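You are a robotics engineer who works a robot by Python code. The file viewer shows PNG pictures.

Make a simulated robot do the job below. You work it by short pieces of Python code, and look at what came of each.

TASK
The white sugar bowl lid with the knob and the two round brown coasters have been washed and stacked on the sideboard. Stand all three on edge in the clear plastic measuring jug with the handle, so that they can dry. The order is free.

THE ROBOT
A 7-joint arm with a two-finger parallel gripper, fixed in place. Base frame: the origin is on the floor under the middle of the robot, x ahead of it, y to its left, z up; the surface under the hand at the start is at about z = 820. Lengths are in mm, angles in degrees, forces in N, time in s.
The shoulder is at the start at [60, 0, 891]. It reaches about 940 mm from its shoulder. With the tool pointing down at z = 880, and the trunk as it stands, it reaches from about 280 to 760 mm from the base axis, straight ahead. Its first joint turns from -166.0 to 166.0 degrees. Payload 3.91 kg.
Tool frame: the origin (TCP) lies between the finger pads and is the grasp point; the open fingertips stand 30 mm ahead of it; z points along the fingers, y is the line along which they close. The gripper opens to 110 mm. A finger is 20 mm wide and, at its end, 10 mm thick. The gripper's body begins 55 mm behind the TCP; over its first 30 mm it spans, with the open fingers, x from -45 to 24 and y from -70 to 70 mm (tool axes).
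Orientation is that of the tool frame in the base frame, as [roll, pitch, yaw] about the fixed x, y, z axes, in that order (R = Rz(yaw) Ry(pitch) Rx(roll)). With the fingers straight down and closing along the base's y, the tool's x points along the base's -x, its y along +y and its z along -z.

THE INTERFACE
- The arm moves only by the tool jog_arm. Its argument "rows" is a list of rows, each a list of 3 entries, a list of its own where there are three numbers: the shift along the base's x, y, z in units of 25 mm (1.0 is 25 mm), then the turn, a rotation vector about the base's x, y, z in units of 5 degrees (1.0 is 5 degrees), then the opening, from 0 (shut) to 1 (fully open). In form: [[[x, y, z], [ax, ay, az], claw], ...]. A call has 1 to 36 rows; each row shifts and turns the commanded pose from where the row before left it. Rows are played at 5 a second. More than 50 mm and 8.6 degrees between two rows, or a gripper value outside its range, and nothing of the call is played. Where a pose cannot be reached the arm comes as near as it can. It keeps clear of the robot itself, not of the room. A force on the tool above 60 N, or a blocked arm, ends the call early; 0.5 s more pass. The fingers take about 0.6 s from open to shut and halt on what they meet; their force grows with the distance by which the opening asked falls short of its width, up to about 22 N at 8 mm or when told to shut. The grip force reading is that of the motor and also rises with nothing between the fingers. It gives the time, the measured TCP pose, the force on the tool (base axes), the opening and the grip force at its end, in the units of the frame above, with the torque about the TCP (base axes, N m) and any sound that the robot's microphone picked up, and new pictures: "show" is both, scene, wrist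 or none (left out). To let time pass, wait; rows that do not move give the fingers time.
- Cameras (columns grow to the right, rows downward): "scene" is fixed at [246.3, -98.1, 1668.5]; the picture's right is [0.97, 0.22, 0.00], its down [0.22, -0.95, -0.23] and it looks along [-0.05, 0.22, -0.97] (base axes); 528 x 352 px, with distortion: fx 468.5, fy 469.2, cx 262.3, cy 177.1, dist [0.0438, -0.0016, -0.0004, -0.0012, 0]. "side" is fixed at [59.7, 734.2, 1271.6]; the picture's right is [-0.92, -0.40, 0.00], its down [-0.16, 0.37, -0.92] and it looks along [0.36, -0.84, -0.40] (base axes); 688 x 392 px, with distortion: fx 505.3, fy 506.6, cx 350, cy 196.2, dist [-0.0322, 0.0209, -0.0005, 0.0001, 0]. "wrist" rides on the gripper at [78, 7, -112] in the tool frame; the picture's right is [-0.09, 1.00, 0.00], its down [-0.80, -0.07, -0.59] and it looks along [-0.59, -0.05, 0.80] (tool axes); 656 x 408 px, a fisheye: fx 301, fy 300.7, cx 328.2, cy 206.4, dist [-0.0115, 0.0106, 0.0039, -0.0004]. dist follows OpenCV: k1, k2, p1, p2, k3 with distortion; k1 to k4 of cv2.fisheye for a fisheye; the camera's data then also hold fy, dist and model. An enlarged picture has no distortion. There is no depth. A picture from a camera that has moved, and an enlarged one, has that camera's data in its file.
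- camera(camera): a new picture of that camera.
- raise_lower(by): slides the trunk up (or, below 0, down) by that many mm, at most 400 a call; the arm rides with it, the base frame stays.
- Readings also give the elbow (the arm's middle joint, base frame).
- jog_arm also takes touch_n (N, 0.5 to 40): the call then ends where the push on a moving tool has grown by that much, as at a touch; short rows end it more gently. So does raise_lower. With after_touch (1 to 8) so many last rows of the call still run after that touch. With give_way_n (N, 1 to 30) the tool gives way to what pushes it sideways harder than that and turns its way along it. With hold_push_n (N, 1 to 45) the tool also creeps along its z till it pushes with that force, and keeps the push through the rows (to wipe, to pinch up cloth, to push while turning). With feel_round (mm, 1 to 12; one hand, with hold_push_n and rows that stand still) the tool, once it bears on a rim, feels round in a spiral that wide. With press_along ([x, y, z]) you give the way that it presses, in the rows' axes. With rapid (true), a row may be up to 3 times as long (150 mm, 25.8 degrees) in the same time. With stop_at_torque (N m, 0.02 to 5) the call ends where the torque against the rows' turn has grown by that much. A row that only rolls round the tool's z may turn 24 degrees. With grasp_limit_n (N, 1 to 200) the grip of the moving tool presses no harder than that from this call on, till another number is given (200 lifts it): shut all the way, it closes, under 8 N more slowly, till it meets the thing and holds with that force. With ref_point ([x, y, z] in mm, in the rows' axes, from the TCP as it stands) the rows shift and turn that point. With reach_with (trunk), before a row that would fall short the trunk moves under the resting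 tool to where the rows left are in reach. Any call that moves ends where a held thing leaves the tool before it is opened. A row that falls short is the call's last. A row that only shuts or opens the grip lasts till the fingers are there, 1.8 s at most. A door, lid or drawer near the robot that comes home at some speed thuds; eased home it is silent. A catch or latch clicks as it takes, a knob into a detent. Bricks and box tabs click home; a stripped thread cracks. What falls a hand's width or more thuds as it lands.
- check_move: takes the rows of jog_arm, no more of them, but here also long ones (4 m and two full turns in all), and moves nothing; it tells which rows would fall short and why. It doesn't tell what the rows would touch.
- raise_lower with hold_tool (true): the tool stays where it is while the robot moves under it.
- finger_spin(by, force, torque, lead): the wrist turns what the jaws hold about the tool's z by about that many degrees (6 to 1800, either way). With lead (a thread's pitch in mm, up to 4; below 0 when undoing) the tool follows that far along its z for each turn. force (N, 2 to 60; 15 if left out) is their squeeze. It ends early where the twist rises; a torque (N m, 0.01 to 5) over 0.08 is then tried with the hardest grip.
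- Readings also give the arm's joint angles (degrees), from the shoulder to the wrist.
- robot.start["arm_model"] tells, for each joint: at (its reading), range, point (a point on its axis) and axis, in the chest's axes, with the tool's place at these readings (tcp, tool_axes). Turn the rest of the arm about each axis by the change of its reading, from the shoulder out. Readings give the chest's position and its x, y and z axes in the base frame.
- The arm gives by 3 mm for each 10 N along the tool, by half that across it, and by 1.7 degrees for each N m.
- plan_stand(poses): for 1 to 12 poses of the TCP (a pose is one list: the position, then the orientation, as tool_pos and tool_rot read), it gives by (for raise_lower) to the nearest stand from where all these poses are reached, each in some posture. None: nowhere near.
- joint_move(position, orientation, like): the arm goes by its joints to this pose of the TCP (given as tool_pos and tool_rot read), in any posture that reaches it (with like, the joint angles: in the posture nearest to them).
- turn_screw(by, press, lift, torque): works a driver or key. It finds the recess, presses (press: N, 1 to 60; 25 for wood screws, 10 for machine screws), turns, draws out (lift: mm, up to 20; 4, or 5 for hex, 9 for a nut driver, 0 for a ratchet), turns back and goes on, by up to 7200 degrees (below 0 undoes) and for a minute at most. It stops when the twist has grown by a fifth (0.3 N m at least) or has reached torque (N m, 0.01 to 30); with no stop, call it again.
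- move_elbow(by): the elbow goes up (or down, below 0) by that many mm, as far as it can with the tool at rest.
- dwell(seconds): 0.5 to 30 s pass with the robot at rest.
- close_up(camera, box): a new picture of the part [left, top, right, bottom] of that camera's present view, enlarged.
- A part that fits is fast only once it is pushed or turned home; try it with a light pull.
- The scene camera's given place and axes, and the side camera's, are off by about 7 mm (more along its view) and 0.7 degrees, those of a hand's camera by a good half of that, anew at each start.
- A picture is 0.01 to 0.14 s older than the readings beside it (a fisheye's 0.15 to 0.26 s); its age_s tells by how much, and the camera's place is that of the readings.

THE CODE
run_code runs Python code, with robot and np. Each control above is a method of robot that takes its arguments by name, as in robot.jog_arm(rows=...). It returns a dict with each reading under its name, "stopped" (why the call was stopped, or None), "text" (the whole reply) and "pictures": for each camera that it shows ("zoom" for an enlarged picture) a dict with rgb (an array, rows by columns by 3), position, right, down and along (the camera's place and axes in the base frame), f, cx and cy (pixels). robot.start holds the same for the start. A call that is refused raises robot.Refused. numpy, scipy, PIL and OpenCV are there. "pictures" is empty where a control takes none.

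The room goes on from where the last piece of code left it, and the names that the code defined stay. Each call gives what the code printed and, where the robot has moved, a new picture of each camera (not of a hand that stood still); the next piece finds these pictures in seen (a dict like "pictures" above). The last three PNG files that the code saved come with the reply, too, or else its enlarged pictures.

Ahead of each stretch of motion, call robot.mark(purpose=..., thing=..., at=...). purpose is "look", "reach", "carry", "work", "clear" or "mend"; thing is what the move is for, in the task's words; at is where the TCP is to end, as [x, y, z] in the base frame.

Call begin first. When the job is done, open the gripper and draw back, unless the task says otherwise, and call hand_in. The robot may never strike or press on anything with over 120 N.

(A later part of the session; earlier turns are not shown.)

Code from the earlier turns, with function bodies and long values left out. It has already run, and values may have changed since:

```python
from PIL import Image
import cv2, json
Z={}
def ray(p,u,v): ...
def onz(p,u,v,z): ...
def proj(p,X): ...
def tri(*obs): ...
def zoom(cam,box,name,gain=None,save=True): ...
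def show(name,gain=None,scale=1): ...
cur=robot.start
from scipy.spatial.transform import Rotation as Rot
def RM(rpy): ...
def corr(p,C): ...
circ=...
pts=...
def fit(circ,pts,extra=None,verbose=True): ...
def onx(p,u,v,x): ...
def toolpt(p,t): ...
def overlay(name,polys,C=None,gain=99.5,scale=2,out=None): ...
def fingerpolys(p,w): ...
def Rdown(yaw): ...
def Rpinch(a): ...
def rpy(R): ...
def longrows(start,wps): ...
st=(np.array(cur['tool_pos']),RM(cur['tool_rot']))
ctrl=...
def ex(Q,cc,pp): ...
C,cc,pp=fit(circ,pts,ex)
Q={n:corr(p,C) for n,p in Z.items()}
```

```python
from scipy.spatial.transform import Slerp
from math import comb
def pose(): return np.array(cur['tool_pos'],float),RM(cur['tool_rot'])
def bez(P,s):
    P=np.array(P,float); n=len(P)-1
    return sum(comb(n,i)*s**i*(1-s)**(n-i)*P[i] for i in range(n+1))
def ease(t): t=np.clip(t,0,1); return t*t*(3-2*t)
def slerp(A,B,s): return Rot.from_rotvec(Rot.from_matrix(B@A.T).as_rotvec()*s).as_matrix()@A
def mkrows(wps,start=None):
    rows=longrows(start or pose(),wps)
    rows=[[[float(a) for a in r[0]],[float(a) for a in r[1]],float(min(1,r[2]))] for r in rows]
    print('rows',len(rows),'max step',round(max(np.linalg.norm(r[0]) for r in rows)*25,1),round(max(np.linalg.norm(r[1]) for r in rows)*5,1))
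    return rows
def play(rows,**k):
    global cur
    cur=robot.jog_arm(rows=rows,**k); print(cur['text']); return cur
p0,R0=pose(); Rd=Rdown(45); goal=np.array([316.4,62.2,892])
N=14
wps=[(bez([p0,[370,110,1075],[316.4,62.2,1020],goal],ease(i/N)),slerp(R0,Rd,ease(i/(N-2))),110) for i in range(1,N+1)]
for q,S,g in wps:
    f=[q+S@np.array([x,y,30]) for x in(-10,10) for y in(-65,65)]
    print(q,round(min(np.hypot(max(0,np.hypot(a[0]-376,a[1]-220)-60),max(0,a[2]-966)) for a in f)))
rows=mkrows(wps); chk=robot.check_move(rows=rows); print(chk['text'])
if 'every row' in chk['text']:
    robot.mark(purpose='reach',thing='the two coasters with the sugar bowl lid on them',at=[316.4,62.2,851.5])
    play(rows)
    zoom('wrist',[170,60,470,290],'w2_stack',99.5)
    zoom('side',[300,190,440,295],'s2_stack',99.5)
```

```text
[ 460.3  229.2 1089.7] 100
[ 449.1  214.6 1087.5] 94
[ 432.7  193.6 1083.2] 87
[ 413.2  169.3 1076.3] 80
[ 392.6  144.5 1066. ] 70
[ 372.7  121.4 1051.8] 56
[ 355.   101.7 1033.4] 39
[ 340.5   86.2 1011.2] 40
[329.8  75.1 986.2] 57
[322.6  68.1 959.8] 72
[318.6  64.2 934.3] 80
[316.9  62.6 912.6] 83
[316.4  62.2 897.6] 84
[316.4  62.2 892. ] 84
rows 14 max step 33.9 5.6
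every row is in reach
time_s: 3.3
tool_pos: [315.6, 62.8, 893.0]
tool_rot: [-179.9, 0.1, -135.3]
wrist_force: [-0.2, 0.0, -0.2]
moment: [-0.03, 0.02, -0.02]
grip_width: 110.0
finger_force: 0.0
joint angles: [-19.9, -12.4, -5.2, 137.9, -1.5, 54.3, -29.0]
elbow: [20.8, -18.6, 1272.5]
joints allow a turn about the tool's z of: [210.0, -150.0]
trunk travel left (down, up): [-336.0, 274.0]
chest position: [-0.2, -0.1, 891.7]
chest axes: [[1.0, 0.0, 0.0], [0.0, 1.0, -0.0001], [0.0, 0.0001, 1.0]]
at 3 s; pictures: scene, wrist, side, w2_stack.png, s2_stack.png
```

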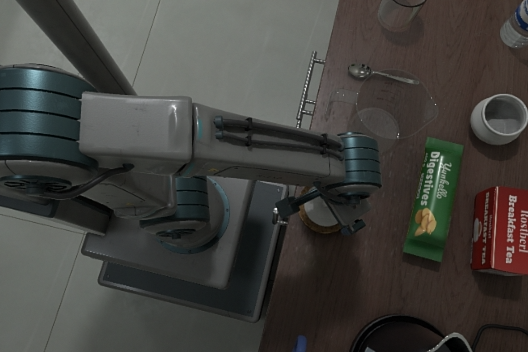

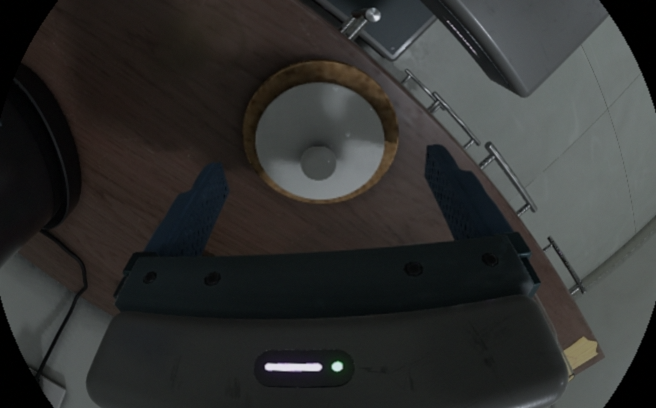

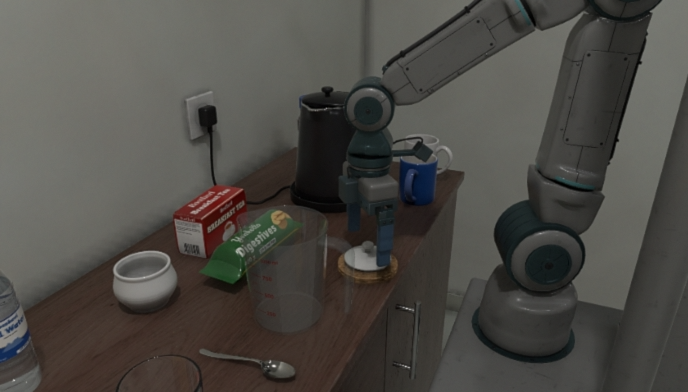

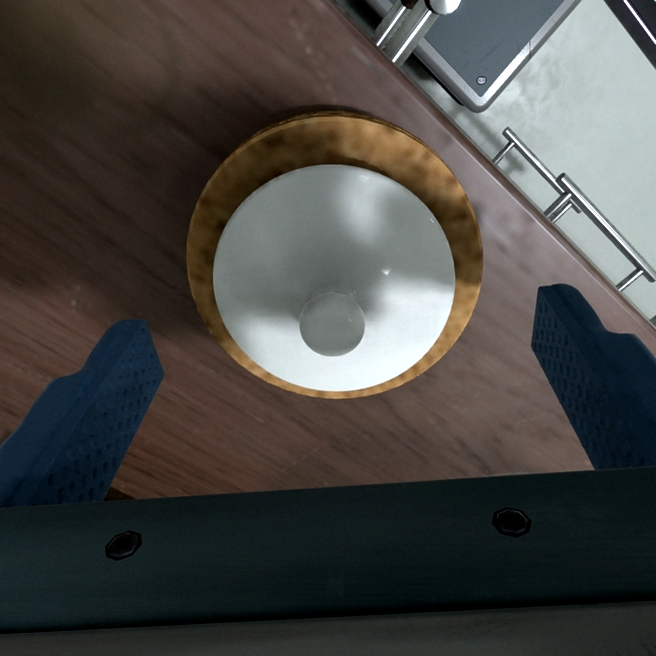

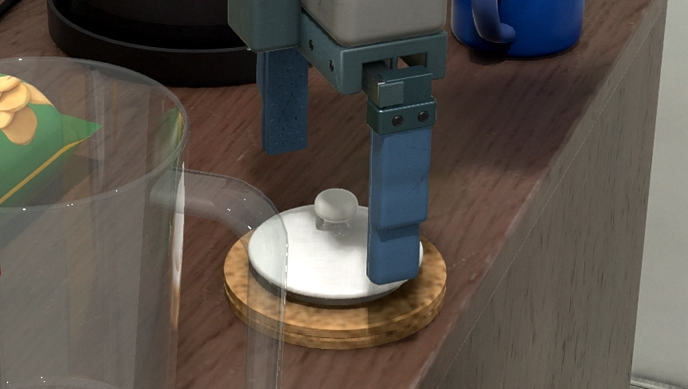

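```python
from scipy.ndimage import map_coordinates, gaussian_filter
def circle(c,n=72,a0=0,a1=360):
    t=np.radians(np.linspace(a0,a1,n)); return np.stack([c[0]+c[3]*np.cos(t),c[1]+c[3]*np.sin(t),c[2]+0*t],1)
del circ['floor'][1]['c_jug2']
circ['ctop'][1]['w2_stack']=[(187,250),(483,252),(335,399),(333,115)]
circ['lrim'][1]['w2_stack']=[(213,275),(455,275),(335,391),(333,164)]
pts['knob'].append(('w2_stack',332,324))
ctrl+=[('s2_stack',(-10,-55,30),(271,154),.7),('s2_stack',(10,-55,30),(307,148),.7)]
C,cc,pp=fit(circ,pts,ex)
Q={n:corr(p,C) for n,p in Z.items()}
print('edge wrist',[onz(Q['w2_stack'],*uv,819) for uv in [(335,0),(495,163),(620,293)]])
zoom('scene',[325,60,450,160],'c2_jug',97,save=False)
L=[circle(v) for v in cc.values()]
overlay('w2_stack',L[3:]+fingerpolys(Z['w2_stack'],110),C,scale=1.5)
overlay('s2_stack',L+fingerpolys(Z['s2_stack'],110)+[circle([cc['ctop'][0],cc['ctop'][1],820,49.5])],C,scale=2)
overlay('c2_jug',L[:3],C,scale=2,gain=97)
```

```text
cost 41.43483305538363
{'scene': array([-4.03,  1.76,  6.13, -0.8 ,  0.35,  0.47]), 'side': array([-4.04,  4.66,  7.17,  0.52,  0.36,  0.01]), 'wrist': array([0.16, 3.5 , 1.23, 0.12, 0.13, 0.01])}
rim [375.3 219.6 963.3  58.6]
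floor [375.6 220.  822.9  47.7]
base [374.7 219.1 817.7  49.3]
ctop [314.8  59.1 828.   50. ]
lrim [315.2  58.9 837.1  39.4]
knob [315.1  58.8 860.4]
dig1 [467.2 222.4 846.3]
dig2 [531.4 222.3 850.4]
dig3 [460.9   7.6 845.2]
edge wrist [array([255.3,  10.8, 819. ]), array([255.3,  75.2, 819. ]), array([255.8, 143.3, 819. ])]
at 3 s; pictures: w2_stack_o.png, s2_stack_o.png, c2_jug_o.png
```

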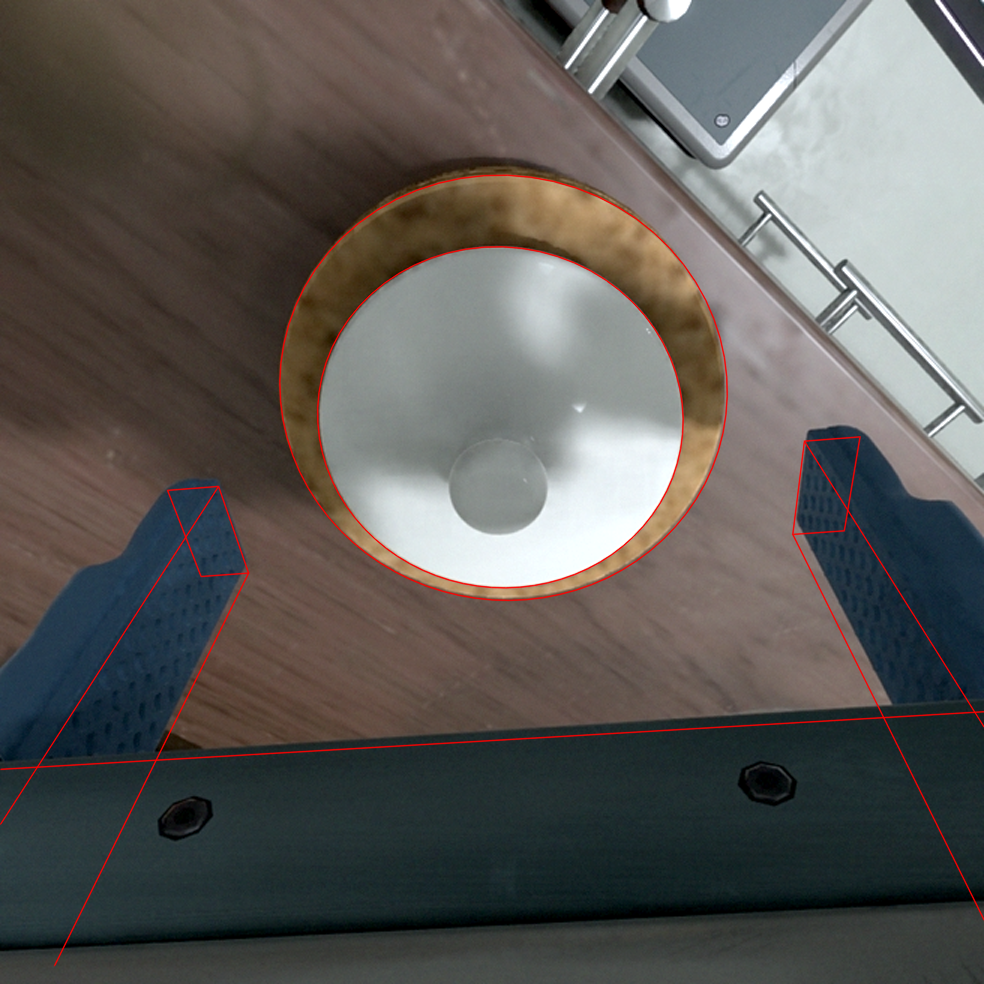

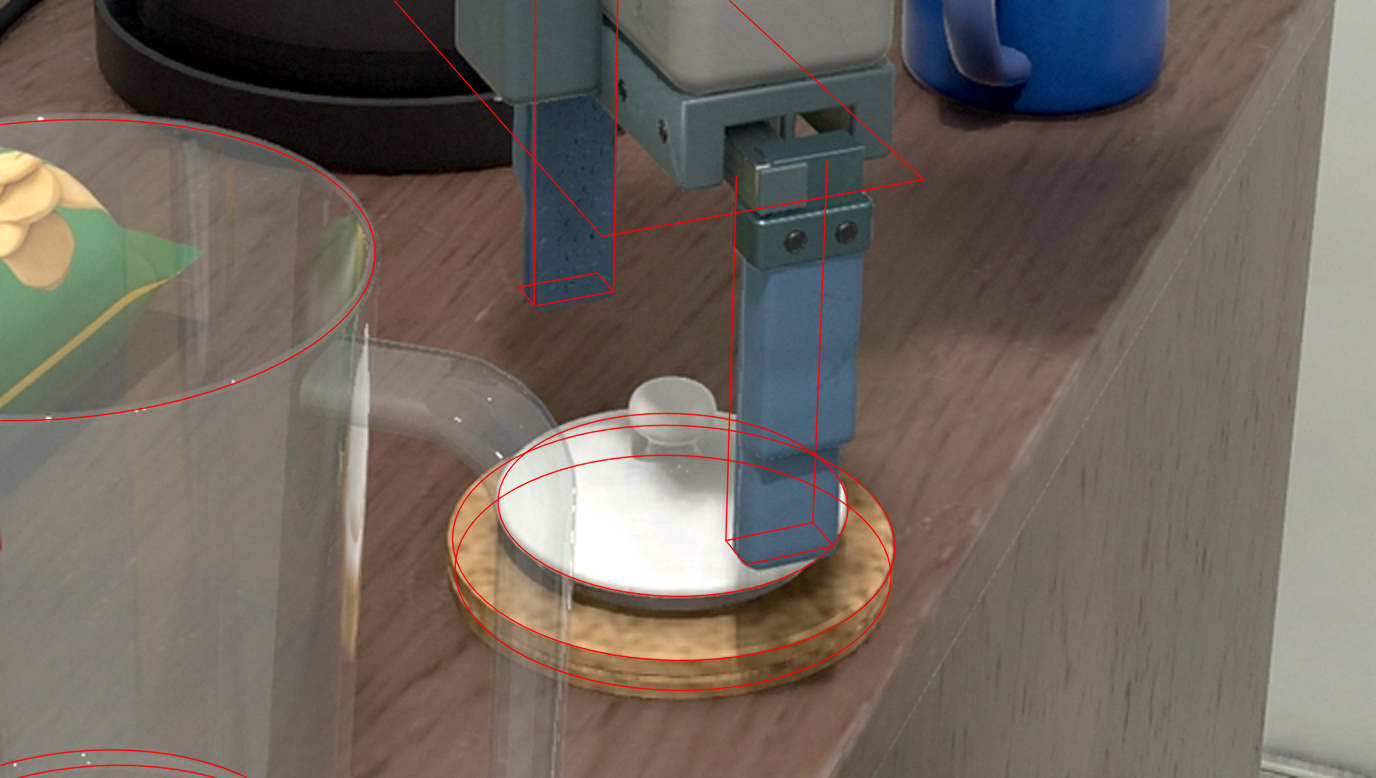

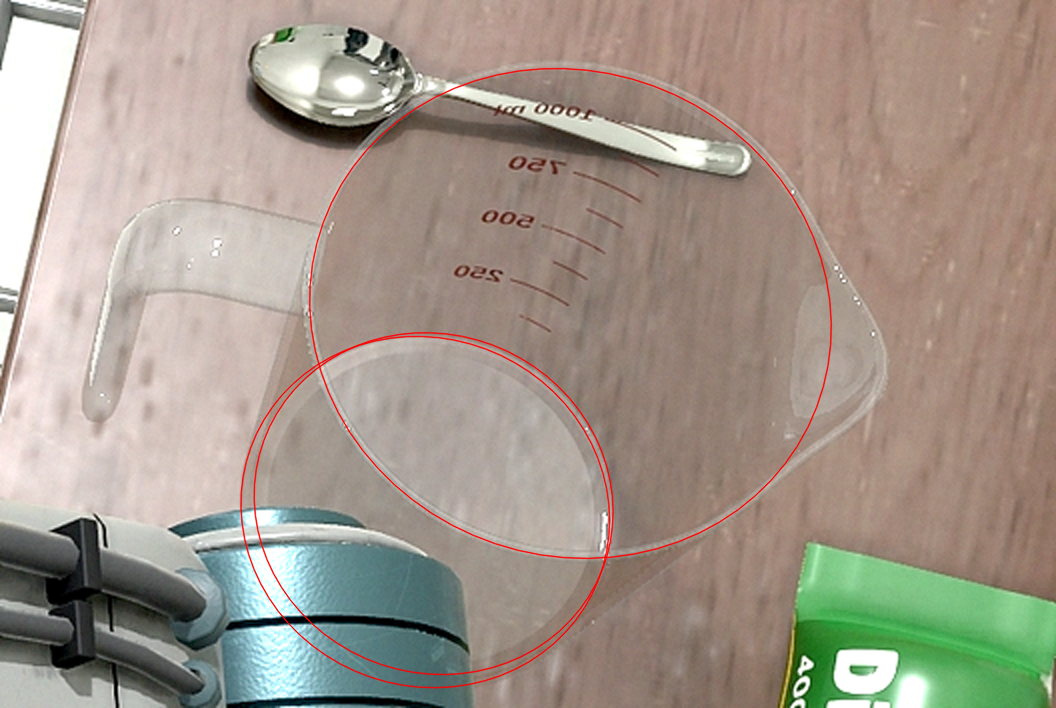

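```python
p0,R0=pose(); g=np.array([315.0,59.5])
zs=[886,876,866,858,854,852.5,851,849.5,848,846.5,845]
wps=[(np.r_[p0[:2]+(g-p0[:2])*min(1,(i+1)/2),z],Rd,110) for i,z in enumerate(zs)]
robot.mark(purpose='reach',thing='the two coasters with the sugar bowl lid on them',at=[315,59.5,850])
play(mkrows(wps),touch_n=2)
zoom('wrist',[170,60,490,290],'w3_stack',99.5)
zoom('side',[325,225,421,297],'s3_stack',99.5)
```

```text
rows 11 max step 10.1 0.3
time_s: 6.2
tool_pos: [314.5, 60.7, 850.6]
tool_rot: [180.0, -0.3, -134.7]
wrist_force: [0.0, -0.6, -0.2]
moment: [0.02, -0.04, 0.0]
grip_width: 110.0
finger_force: 0.0
joint angles: [-19.7, -7.8, -5.9, 142.2, -1.3, 45.8, -30.5]
elbow: [46.8, -7.9, 1274.0]
joints allow a turn about the tool's z of: [210.0, -150.0]
trunk travel left (down, up): [-336.0, 274.0]
chest position: [-0.2, -0.1, 891.6]
chest axes: [[1.0, 0.0, 0.0], [0.0, 1.0, -0.0001], [0.0, 0.0001, 1.0]]
stopped in row 9: the force on the tool changed by as much as was asked; the commanded pose now lies on the row's line, as far along as the tool got
at 6 s; pictures: scene, wrist, side, w3_stack.png, s3_stack.png
```

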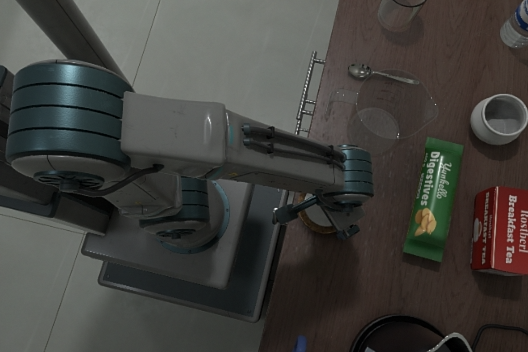

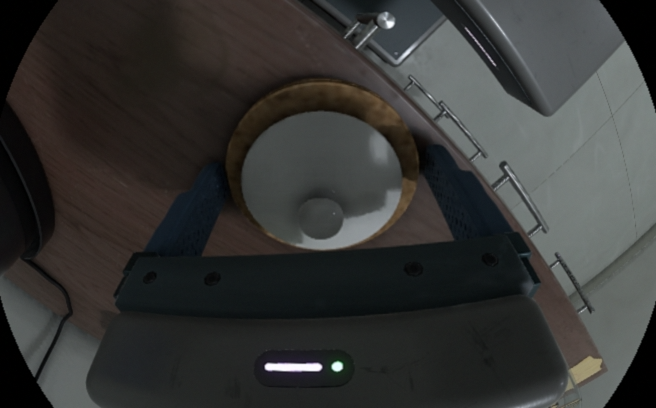

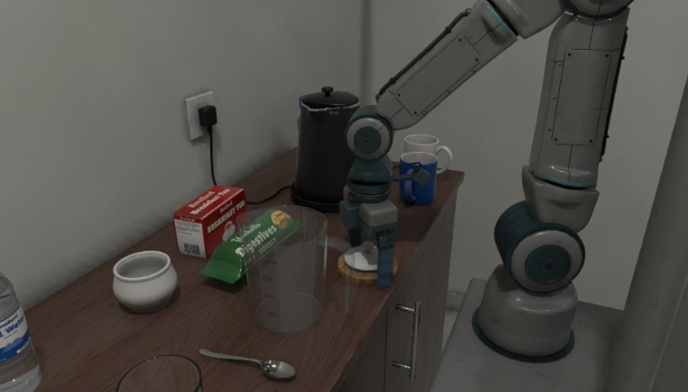

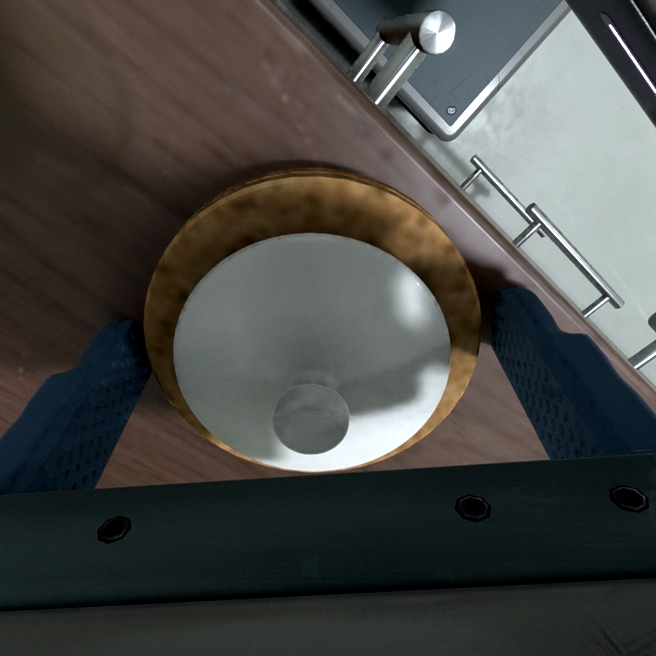

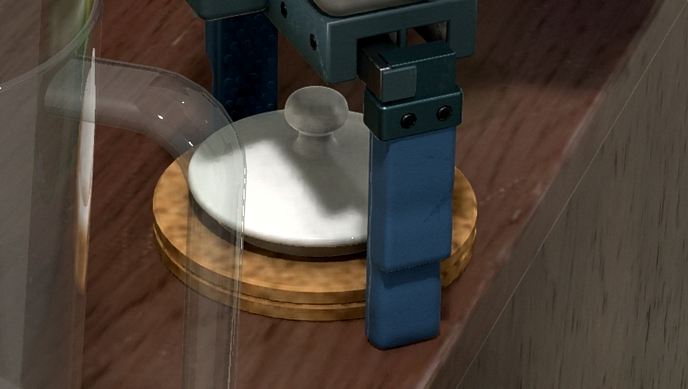

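```python
circ['ctop'][1]['w3_stack']=[(144,320),(481,320),(310,176),(315,472)]
circ['lrim'][1]['w3_stack']=[(173,350),(451,350),(310,233),(315,471)]
pts['knob'].append(('w3_stack',311,419))
def ex(Q,cc,pp):
    r=[(cc['base'][2]-820)/1.5,(cc['ctop'][2]-829.7)/0.7]
    for n,t,uv,s in ctrl:
        o,d=ray(Q[n],*uv); e=toolpt(Q[n],t)[0]-o; e=e-d*(e@d); r+=list(e/s)
    return r
C,cc,pp=fit(circ,pts,ex)
zoom('wrist',[340,30,450,140],'w3_edge',97,save=False)
Q={n:corr(p,C) for n,p in Z.items()}
print('edge wrist',[onz(Q['w3_stack'],*uv,819) for uv in [(275,0),(463,189),(585,317)]])
overlay('w3_edge',[np.array([[x,0,820],[x,60,820]]) for x in(255,257,259,261)],C,scale=1.5,gain=97)
```

```text
cost 50.029128758610156
{'scene': array([-3.3 ,  1.45,  4.94, -0.7 ,  0.42,  0.46]), 'side': array([-3.21,  3.88,  7.25,  0.5 ,  0.43,  0.  ]), 'wrist': array([-0.1 ,  3.28,  0.99,  0.03,  0.24,  0.03])}
rim [375.  219.8 963.8  58.5]
floor [375.1 220.4 823.9  47.6]
base [374.2 219.6 818.8  49.3]
ctop [314.4  59.7 829.   49.9]
lrim [314.9  59.6 838.2  39.4]
knob [314.7  59.6 861.2]
dig1 [466.6 222.8 847. ]
dig2 [530.6 222.6 851. ]
dig3 [460.2   8.4 846. ]
edge wrist [array([255.2,   0.3, 819. ]), array([254.5,  62.1, 819. ]), array([254.9, 119.8, 819. ])]
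at 6 s; pictures: w3_edge_o.png
```

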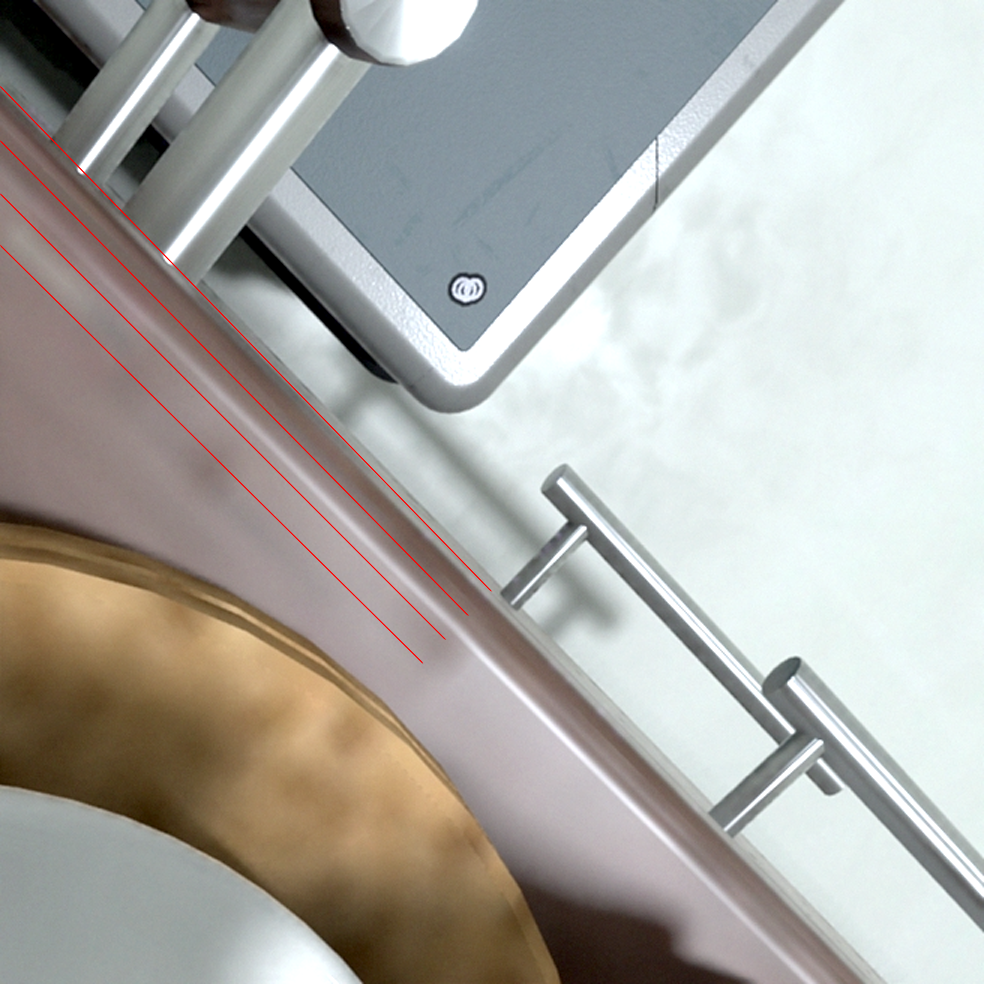

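```python
p0,R0=pose(); goal=np.array([269,120,p0[2]+0.3])
N=9
wps=[(p0,R0,0)]+[(p0+(goal-p0)*ease(i/N)+[0,0,1.2*np.sin(np.pi*i/N)**0.5 if i<N else 0],R0,0) for i in range(1,N+1)]
rows=mkrows(wps); chk=robot.check_move(rows=rows); print(chk['text'])
if 'every row' in chk['text']:
    robot.mark(purpose='work',thing='slide the two coasters with the sugar bowl lid partly over the sideboard edge',at=[float(a) for a in goal])
    play(rows,grasp_limit_n=8)
    zoom('wrist',[170,60,490,290],'w4_stack',99.5)
    zoom('side',[350,240,460,320],'s4_stack',99.5)
```

```text
rows 10 max step 12.4 0.0
every row is in reach
time_s: 9.4
tool_pos: [271.2, 118.7, 850.3]
tool_rot: [-179.9, -0.3, -134.8]
wrist_force: [0.9, -0.1, 0.4]
moment: [-0.04, -0.08, 0.01]
grip_width: 98.4
finger_force: 6.7
joint angles: [-25.1, -10.9, 3.7, 145.0, 0.7, 46.1, -17.0]
elbow: [27.5, -11.4, 1270.9]
joints allow a turn about the tool's z of: [210.0, -160.0]
trunk travel left (down, up): [-336.0, 274.0]
chest position: [-0.2, -0.1, 891.7]
chest axes: [[1.0, 0.0, 0.0], [0.0, 1.0, -0.0001], [0.0, 0.0001, 1.0]]
at 9 s; pictures: scene, wrist, side, w4_stack.png, s4_stack.png
```

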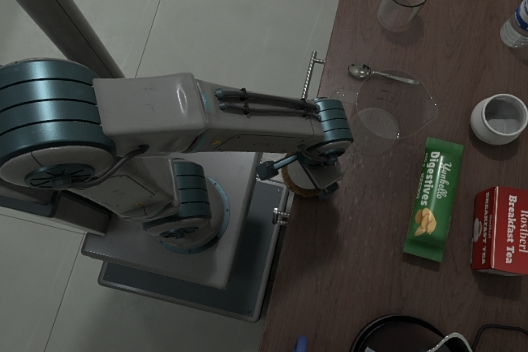

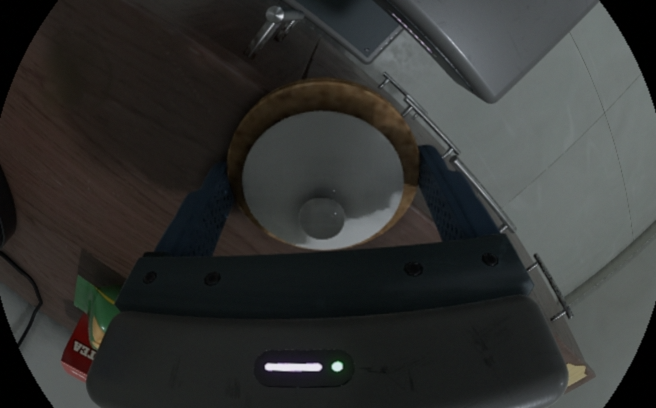

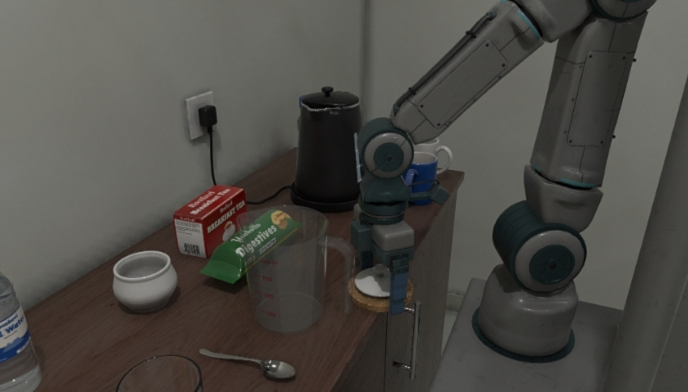

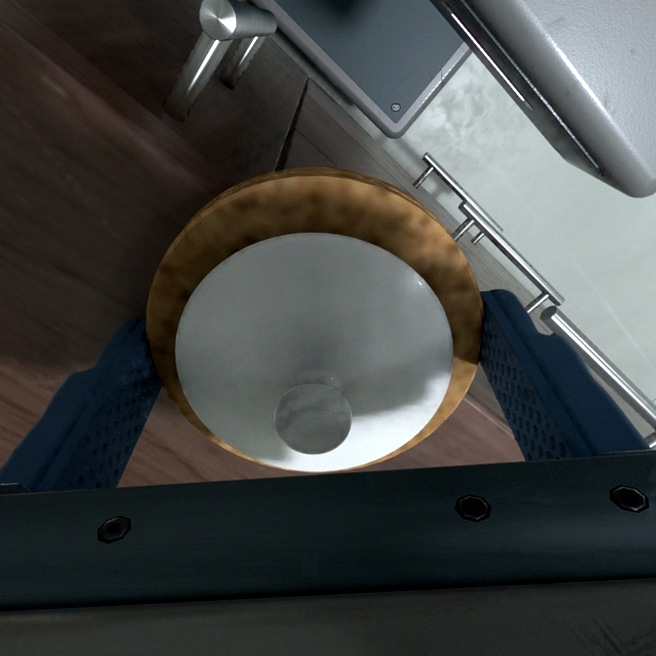

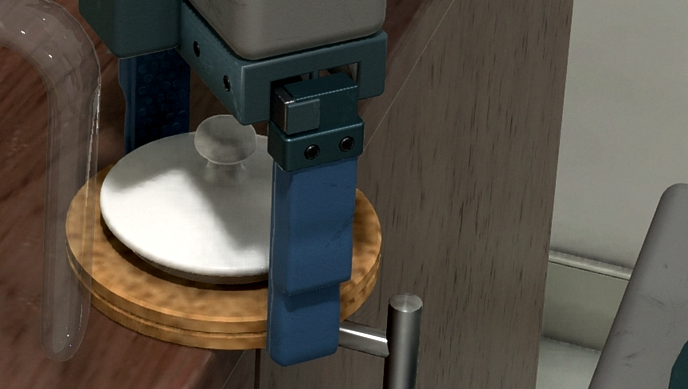

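```python
def fitcirc(q,uvs,z):
    P=np.array([onz(q,u,v,z)[:2] for u,v in uvs]); A=np.c_[2*P,np.ones(len(P))]; s=np.linalg.lstsq(A,(P**2).sum(1),rcond=None)[0]
    return np.array([s[0],s[1],z,np.sqrt(s[2]+s[0]**2+s[1]**2)])
q=corr(Z['w4_stack'],C)
ct=fitcirc(q,[(146,320),(483,320),(311,176),(316,472)],829.5); ld=fitcirc(q,[(175,350),(453,350),(312,233),(316,471)],838.5)
print(ct,ld,onz(q,313,419,861.5))
print('edge',[onz(q,*uv,819.7) for uv in[(470,400),(510,438),(30,45),(100,100)]])
overlay('w4_stack',[np.array([[x,0,820],[x,190,820]]) for x in(255.5,258.5)]+[circle(ct),circle(ld)],C,scale=1.5,gain=70)
# lid profile from the side camera
q=corr(Z['s_knob'],C); c0=np.array([314.9,59.6])
def onplane(p,u,v,X0,n):
    o,d=ray(p,u,v); return o+d*((np.array(X0)-o)@n)/(d@n)
n=np.r_[c0-q['position'][:2],0]; n/=np.linalg.norm(n)
for nm,uv in dict(knobL=(288,108),knobR=(384,108),knobtop=(335,72),neckL=(308,146),neckR=(361,146),footL=(302,156),footR=(369,156),rimL=(143,208),rimR=(525,212)).items():
    X=onplane(q,*uv,np.r_[c0,840],n); print(nm,round(np.linalg.norm(X[:2]-c0),1),round(X[2],1))
```

```text
[270.5 117.9 829.5  49.7] [271.2 118.4 838.5  39.5] [270.7 118.1 861.5]
edge [array([255.2, 174.5, 819.7]), array([257. , 199. , 819.7]), array([254.3,  19.7, 819.7]), array([254.2,  36.8, 819.7])]
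knobL 9.9 861.4
knobR 9.7 861.9
knobtop 0.4 870.0
neckL 5.6 852.6
neckR 5.2 852.9
footL 6.8 850.2
footR 6.9 850.6
rimL 39.5 836.8
rimR 39.2 838.2
at 9 s; pictures: w4_stack_o.png
```

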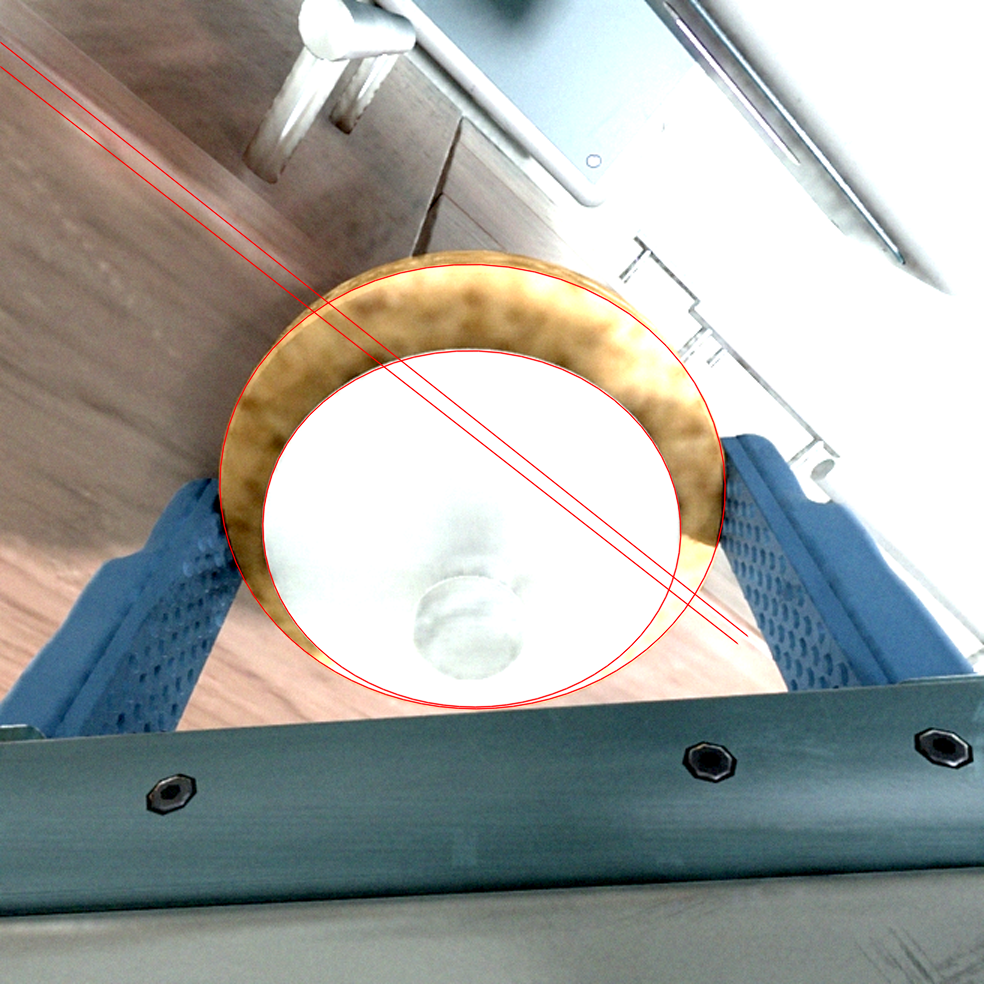

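```python
SC=np.array([270.6,118.0]); EDGE=255.5
def boxpts(x,y,z,s=3):
    g=[np.linspace(a,b,max(2,int((b-a)/s)+1)) for a,b in(x,y,z)]
    P=np.stack(np.meshgrid(*g),-1).reshape(-1,3)
    m=np.zeros(len(P),bool)
    for i,(a,b) in enumerate((x,y,z)): m|=np.isclose(P[:,i],a)|np.isclose(P[:,i],b)
    return P[m]
def handpts(w):
    L=[boxpts((-45,24),(-72,72),(-110,-55),5),boxpts((-45,45),(-55,55),(-255,-110),10),boxpts((55,110),(-18,32),(-150,-100),8)]
    for s in(1,-1):
        for b in(boxpts((-10,10),(0,10),(0,30),2),boxpts((-11,11),(0,15),(-55,5),2)):
            b=b.copy(); b[:,1]=s*(b[:,1]+w/2); L.append(b)
    return np.vstack(L)
def dcyl(P,c,R,z0,z1):
    dr=np.hypot(P[:,0]-c[0],P[:,1]-c[1])-R; dz=np.maximum(z0-P[:,2],P[:,2]-z1)
    return (np.hypot(np.maximum(dr,0),np.maximum(dz,0))+np.minimum(np.maximum(dr,dz),0)).min()
def dtab(P):
    a=EDGE-P[:,0]; b=P[:,2]-820
    return (np.hypot(np.maximum(a,0),np.maximum(b,0))+np.minimum(np.maximum(a,b),0)).min()
def djug(P): return min(dcyl(P,(375,220),60,820,965),dcyl(P,(295,216),20,840,955))
Rp=Rpinch(-45); U=-Rp[:,2]; XT=Rp[:,0]
p0,R0=pose()
pre=np.r_[SC,834]+U*(24+30+10)+XT*11
N=18; wps=[(p0,R0,110)]
for i in range(1,N+1):
    s=ease(i/N)
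    P=bez([p0,p0+[0,0,50]+U*3,np.r_[SC,885]+U*72,pre],s)
    wps.append((P,slerp(R0,Rp,ease((i-0.8)/(N-0.8))),110-50*ease((i-11)/6)))
for P,S,w in wps:
    H=P+handpts(w)@S.T
    print(P,round(w),'stack',round(min(dcyl(H,SC,50,820,830),dcyl(H,SC,40,830,841),dcyl(H,SC,30,830,847),dcyl(H,SC,10,830,870)),1),'table',round(dtab(H),1),'jug',round(djug(H)),'d',round(np.linalg.norm(P-205*S[:,2]-[60,0,891.7])))
rows=mkrows(wps); print(robot.check_move(rows=rows+longrows((pre,Rp),[(pre-10*U,Rp,30)]))['text'])
```

```text
[271.2 118.7 850.3] 110 stack 5.0 table 0.3 jug 20 d 293
[271.1 118.8 851.6] 110 stack 4.9 table 1.7 jug 20 d 294
[270.8 119.1 855.2] 110 stack 4.9 table 6.5 jug 20 d 295
[270.  119.9 860.3] 110 stack 4.5 table 14.3 jug 20 d 295
[268.3 121.5 866.2] 110 stack 4.2 table 17.9 jug 20 d 295
[265.6 124.1 871.8] 110 stack 4.3 table 18.6 jug 21 d 295
[261.7 127.7 876.5] 110 stack 4.8 table 19.0 jug 21 d 294
[256.6 132.3 879.7] 110 stack 5.6 table 19.0 jug 21 d 293
[250.7 137.5 880.9] 110 stack 6.5 table 18.9 jug 22 d 292
[244.4 142.9 880. ] 110 stack 7.1 table 19.0 jug 22 d 292
[238. 148. 877.] 110 stack 8.1 table 19.5 jug 23 d 292
[232.1 152.3 872.2] 110 stack 11.8 table 19.5 jug 26 d 294
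[227.1 155.4 866. ] 106 stack 14.6 table 18.2 jug 32 d 295
[223.2 157.2 858.8] 97 stack 15.2 table 16.0 jug 41 d 298
[220.4 157.8 851.5] 85 stack 14.6 table 13.7 jug 50 d 300
[218.8 157.5 844.7] 73 stack 13.8 table 11.9 jug 57 d 302
[217.9 156.6 839.1] 64 stack 13.6 table 10.6 jug 61 d 304
[217.6 155.8 835.4] 60 stack 14.9 table 9.9 jug 64 d 306
[217.6 155.5 834. ] 60 stack 16.0 table 9.6 jug 65 d 306
rows 19 max step 8.7 7.8
every row is in reach
at 9 s; pictures: scene, wrist, side
```

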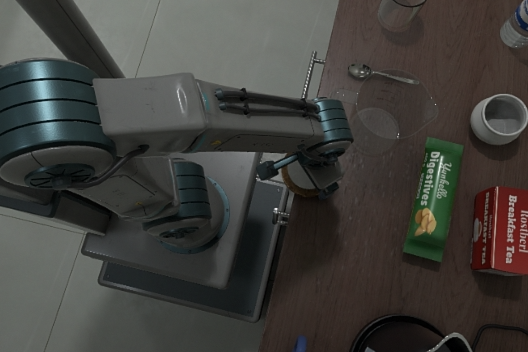

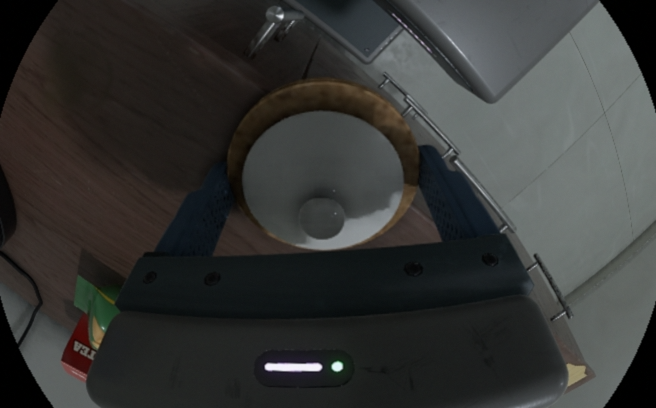

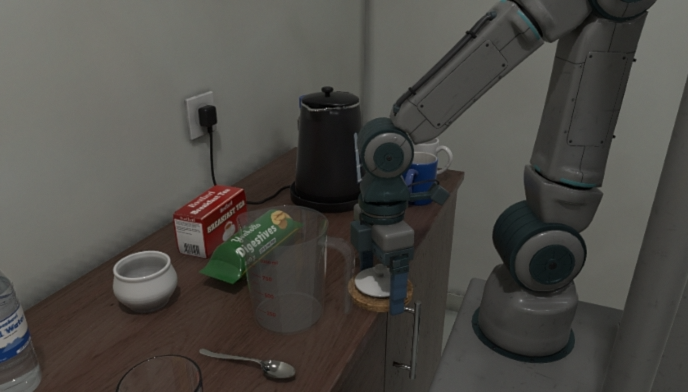

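```python
N=19; wps=[(p0,R0,110)]
for i in range(1,N+1):
    s=ease(i/N)
    P=bez([p0,p0+[0,0,55]+U*8,np.r_[SC,883]+U*88+XT*3,pre],s)
    wps.append((P,slerp(R0,Rp,ease((i-0.8)/(N-0.8))),110-52*ease((i-11)/7)))
out=[]
for P,S,w in wps:
    H=P+handpts(w)@S.T
    out.append([min(dcyl(H,SC,50,820,830),dcyl(H,SC,40,830,841),dcyl(H,SC,30,830,847),dcyl(H,SC,10,830,870)),dtab(H),djug(H)])
out=np.array(out); print(out.T)
rows=mkrows(wps); chk=robot.check_move(rows=rows); print(chk['text'])
if 'every row' in chk['text'] and out[:,0].min()>4:
    robot.mark(purpose='reach',thing='the overhanging rim of the two coasters and the sugar bowl lid',at=[float(a) for a in pre-10*U])
    play(rows)
    zoom('wrist',[200,40,450,260],'w5_stack',99.5)
    zoom('side',[345,245,465,335],'s5_stack',99.5)
    zoom('scene',[255,130,355,210],'c5_stack',99.5)
```

```text
[[ 5.   4.8  4.6  5.5  6.   7.1  8.7 10.5 12.5 14.2 15.1 16.  16.6 16.
  14.9 13.7 12.8 12.9 14.  15. ]
 [ 0.3  1.7  6.3 13.9 19.5 21.1 22.4 23.5 24.2 24.9 25.8 26.3 25.3 22.9
  19.9 16.7 13.9 11.7 10.2  9.6]
 [20.3 20.3 20.4 20.4 20.5 20.7 21.  21.5 22.1 22.9 23.8 26.4 31.4 39.9
  48.5 55.3 60.2 63.1 64.7 65.1]]
rows 20 max step 8.8 7.4
every row is in reach
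time_s: 14.2
tool_pos: [218.1, 154.3, 835.3]
tool_rot: [-90.3, 0.0, -135.0]
wrist_force: [0.8, -0.1, 0.3]
moment: [0.01, 0.0, 0.0]
grip_width: 79.7
finger_force: 0.0
joint angles: [-60.6, 38.9, 29.3, 143.0, -49.9, 104.8, 100.0]
elbow: [173.3, 238.6, 1166.1]
joints allow a turn about the tool's z of: [80.0, -280.0]
trunk travel left (down, up): [-336.0, 274.0]
chest position: [-0.0, 0.0, 892.0]
chest axes: [[1.0, 0.0, -0.0002], [0.0, 1.0, -0.0002], [0.0002, 0.0002, 1.0]]
at 15 s; pictures: scene, wrist, side, w5_stack.png, s5_stack.png, c5_stack.png
```

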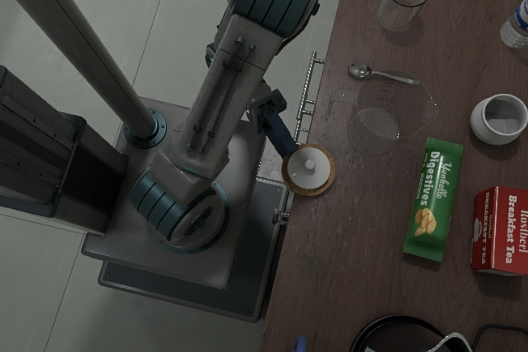

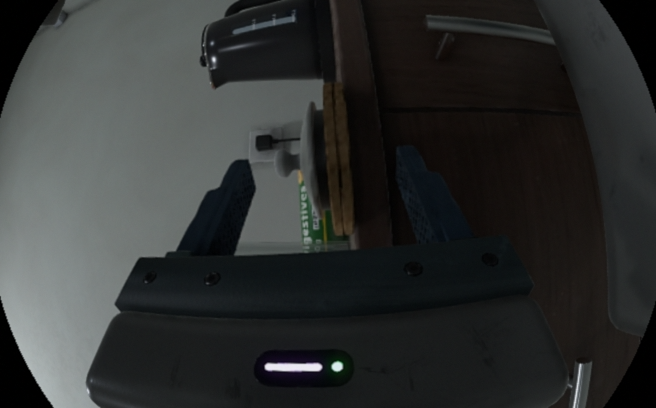

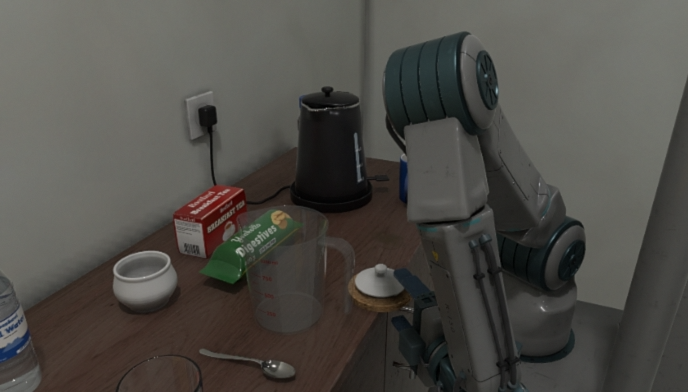

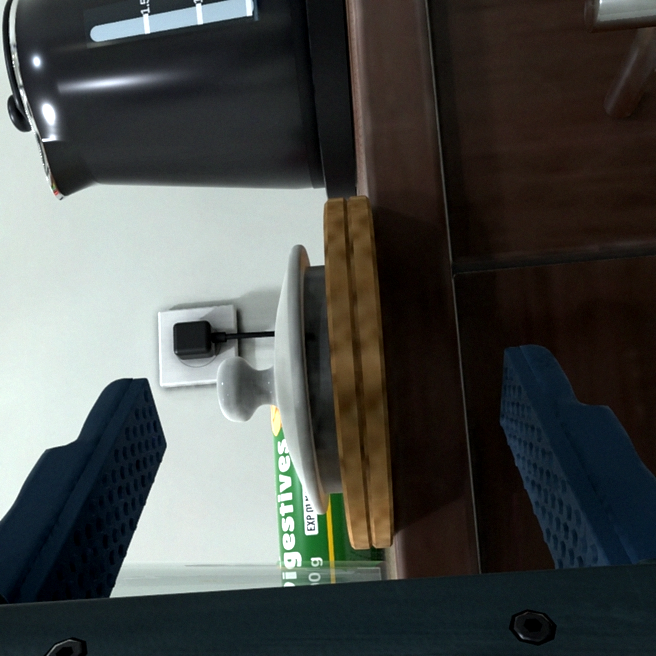

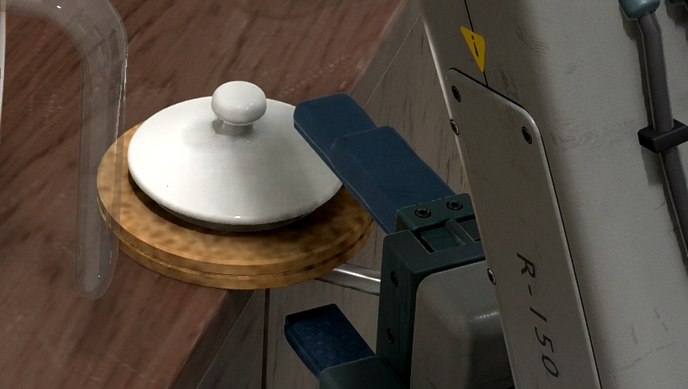

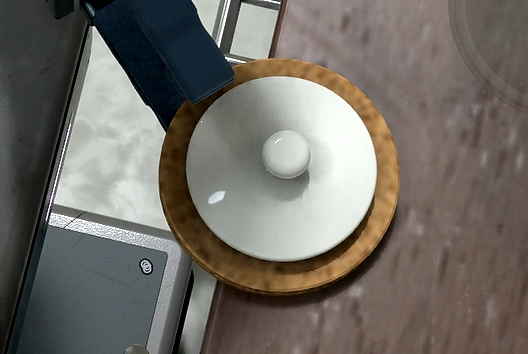

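```python
r=robot.camera(camera='wrist'); print(r['text'])
zoom('wrist',[245,75,405,240],'w5_z',99.5,save=False)
q=corr(Z['w5_stack'],C)
print('knob',tri((q,236,388),(corr(Z['w4_stack'],C),313,419)), tri((q,236,388),(corr(Z['c5_stack'],C),286,153),(corr(Z['s5_stack'],C),239,102)))
p0,R0=pose()
for uv in[(504,347),(501,415),(147,378),(167,440)]:
    X=onplane(q,*uv,p0+30*R0[:,2],R0[:,2]); print('tip',R0.T@(X-p0))
n=np.r_[SC-q['position'][:2],0]; n/=np.linalg.norm(n)
for uv in[(298,244),(291,253),(285,280),(279,305),(275,335),(274,365),(217,390),(281,425),(288,452),(297,480),(308,505),(320,514),(312,266),(335,491)]:
    X=onplane(q,*uv,np.r_[SC,840],n); print(uv,round(np.linalg.norm(X[:2]-SC),1),round(X[2],1))
overlay('w5_z',[circle([*SC,z,R]) for z,R in((820,50),(830,50),(838.5,39.5))]+[np.array([[EDGE,0,z],[EDGE,190,z]]) for z in(820,800)],C,scale=1.5)
overlay('c5_stack',[circle([*SC,z,R]) for z,R in((830,50),(838.5,39.5))]+[np.array([[EDGE,0,z],[EDGE,190,z]]) for z in(820,)]+fingerpolys(Z['c5_stack'],79.7)[:4],C,scale=2)
overlay('s5_stack',[circle([*SC,z,R]) for z,R in((830,50),(838.5,39.5))]+[np.array([[EDGE,0,z],[EDGE,250,z]]) for z in(820,)]+fingerpolys(Z['c5_stack'],79.7)[:4],C,scale=2)
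```

```text
taken
knob (array([270.2, 117.9, 862.5]), [0.3, 0.3]) (array([270.7, 118.3, 862.4]), [0.4, 0.1, 0.5])
tip [10.4 43.3 30. ]
tip [-7.8 43.7 30. ]
tip [  9.8 -41.2  30. ]
tip [ -7.9 -40.6  30. ]
(298, 244) 39.1 840.6
(291, 253) 36.8 842.8
(285, 280) 29.6 845.3
(279, 305) 22.7 847.6
(275, 335) 14.3 849.6
(274, 365) 5.8 850.7
(217, 390) 0.2 868.4
(281, 425) 12.0 850.3
(288, 452) 20.2 849.0
(297, 480) 28.9 847.0
(308, 505) 36.8 844.3
(320, 514) 39.9 840.9
(312, 266) 32.8 837.1
(335, 491) 33.1 835.8
at 15 s; pictures: w5_z_o.png, c5_stack_o.png, s5_stack_o.png
```

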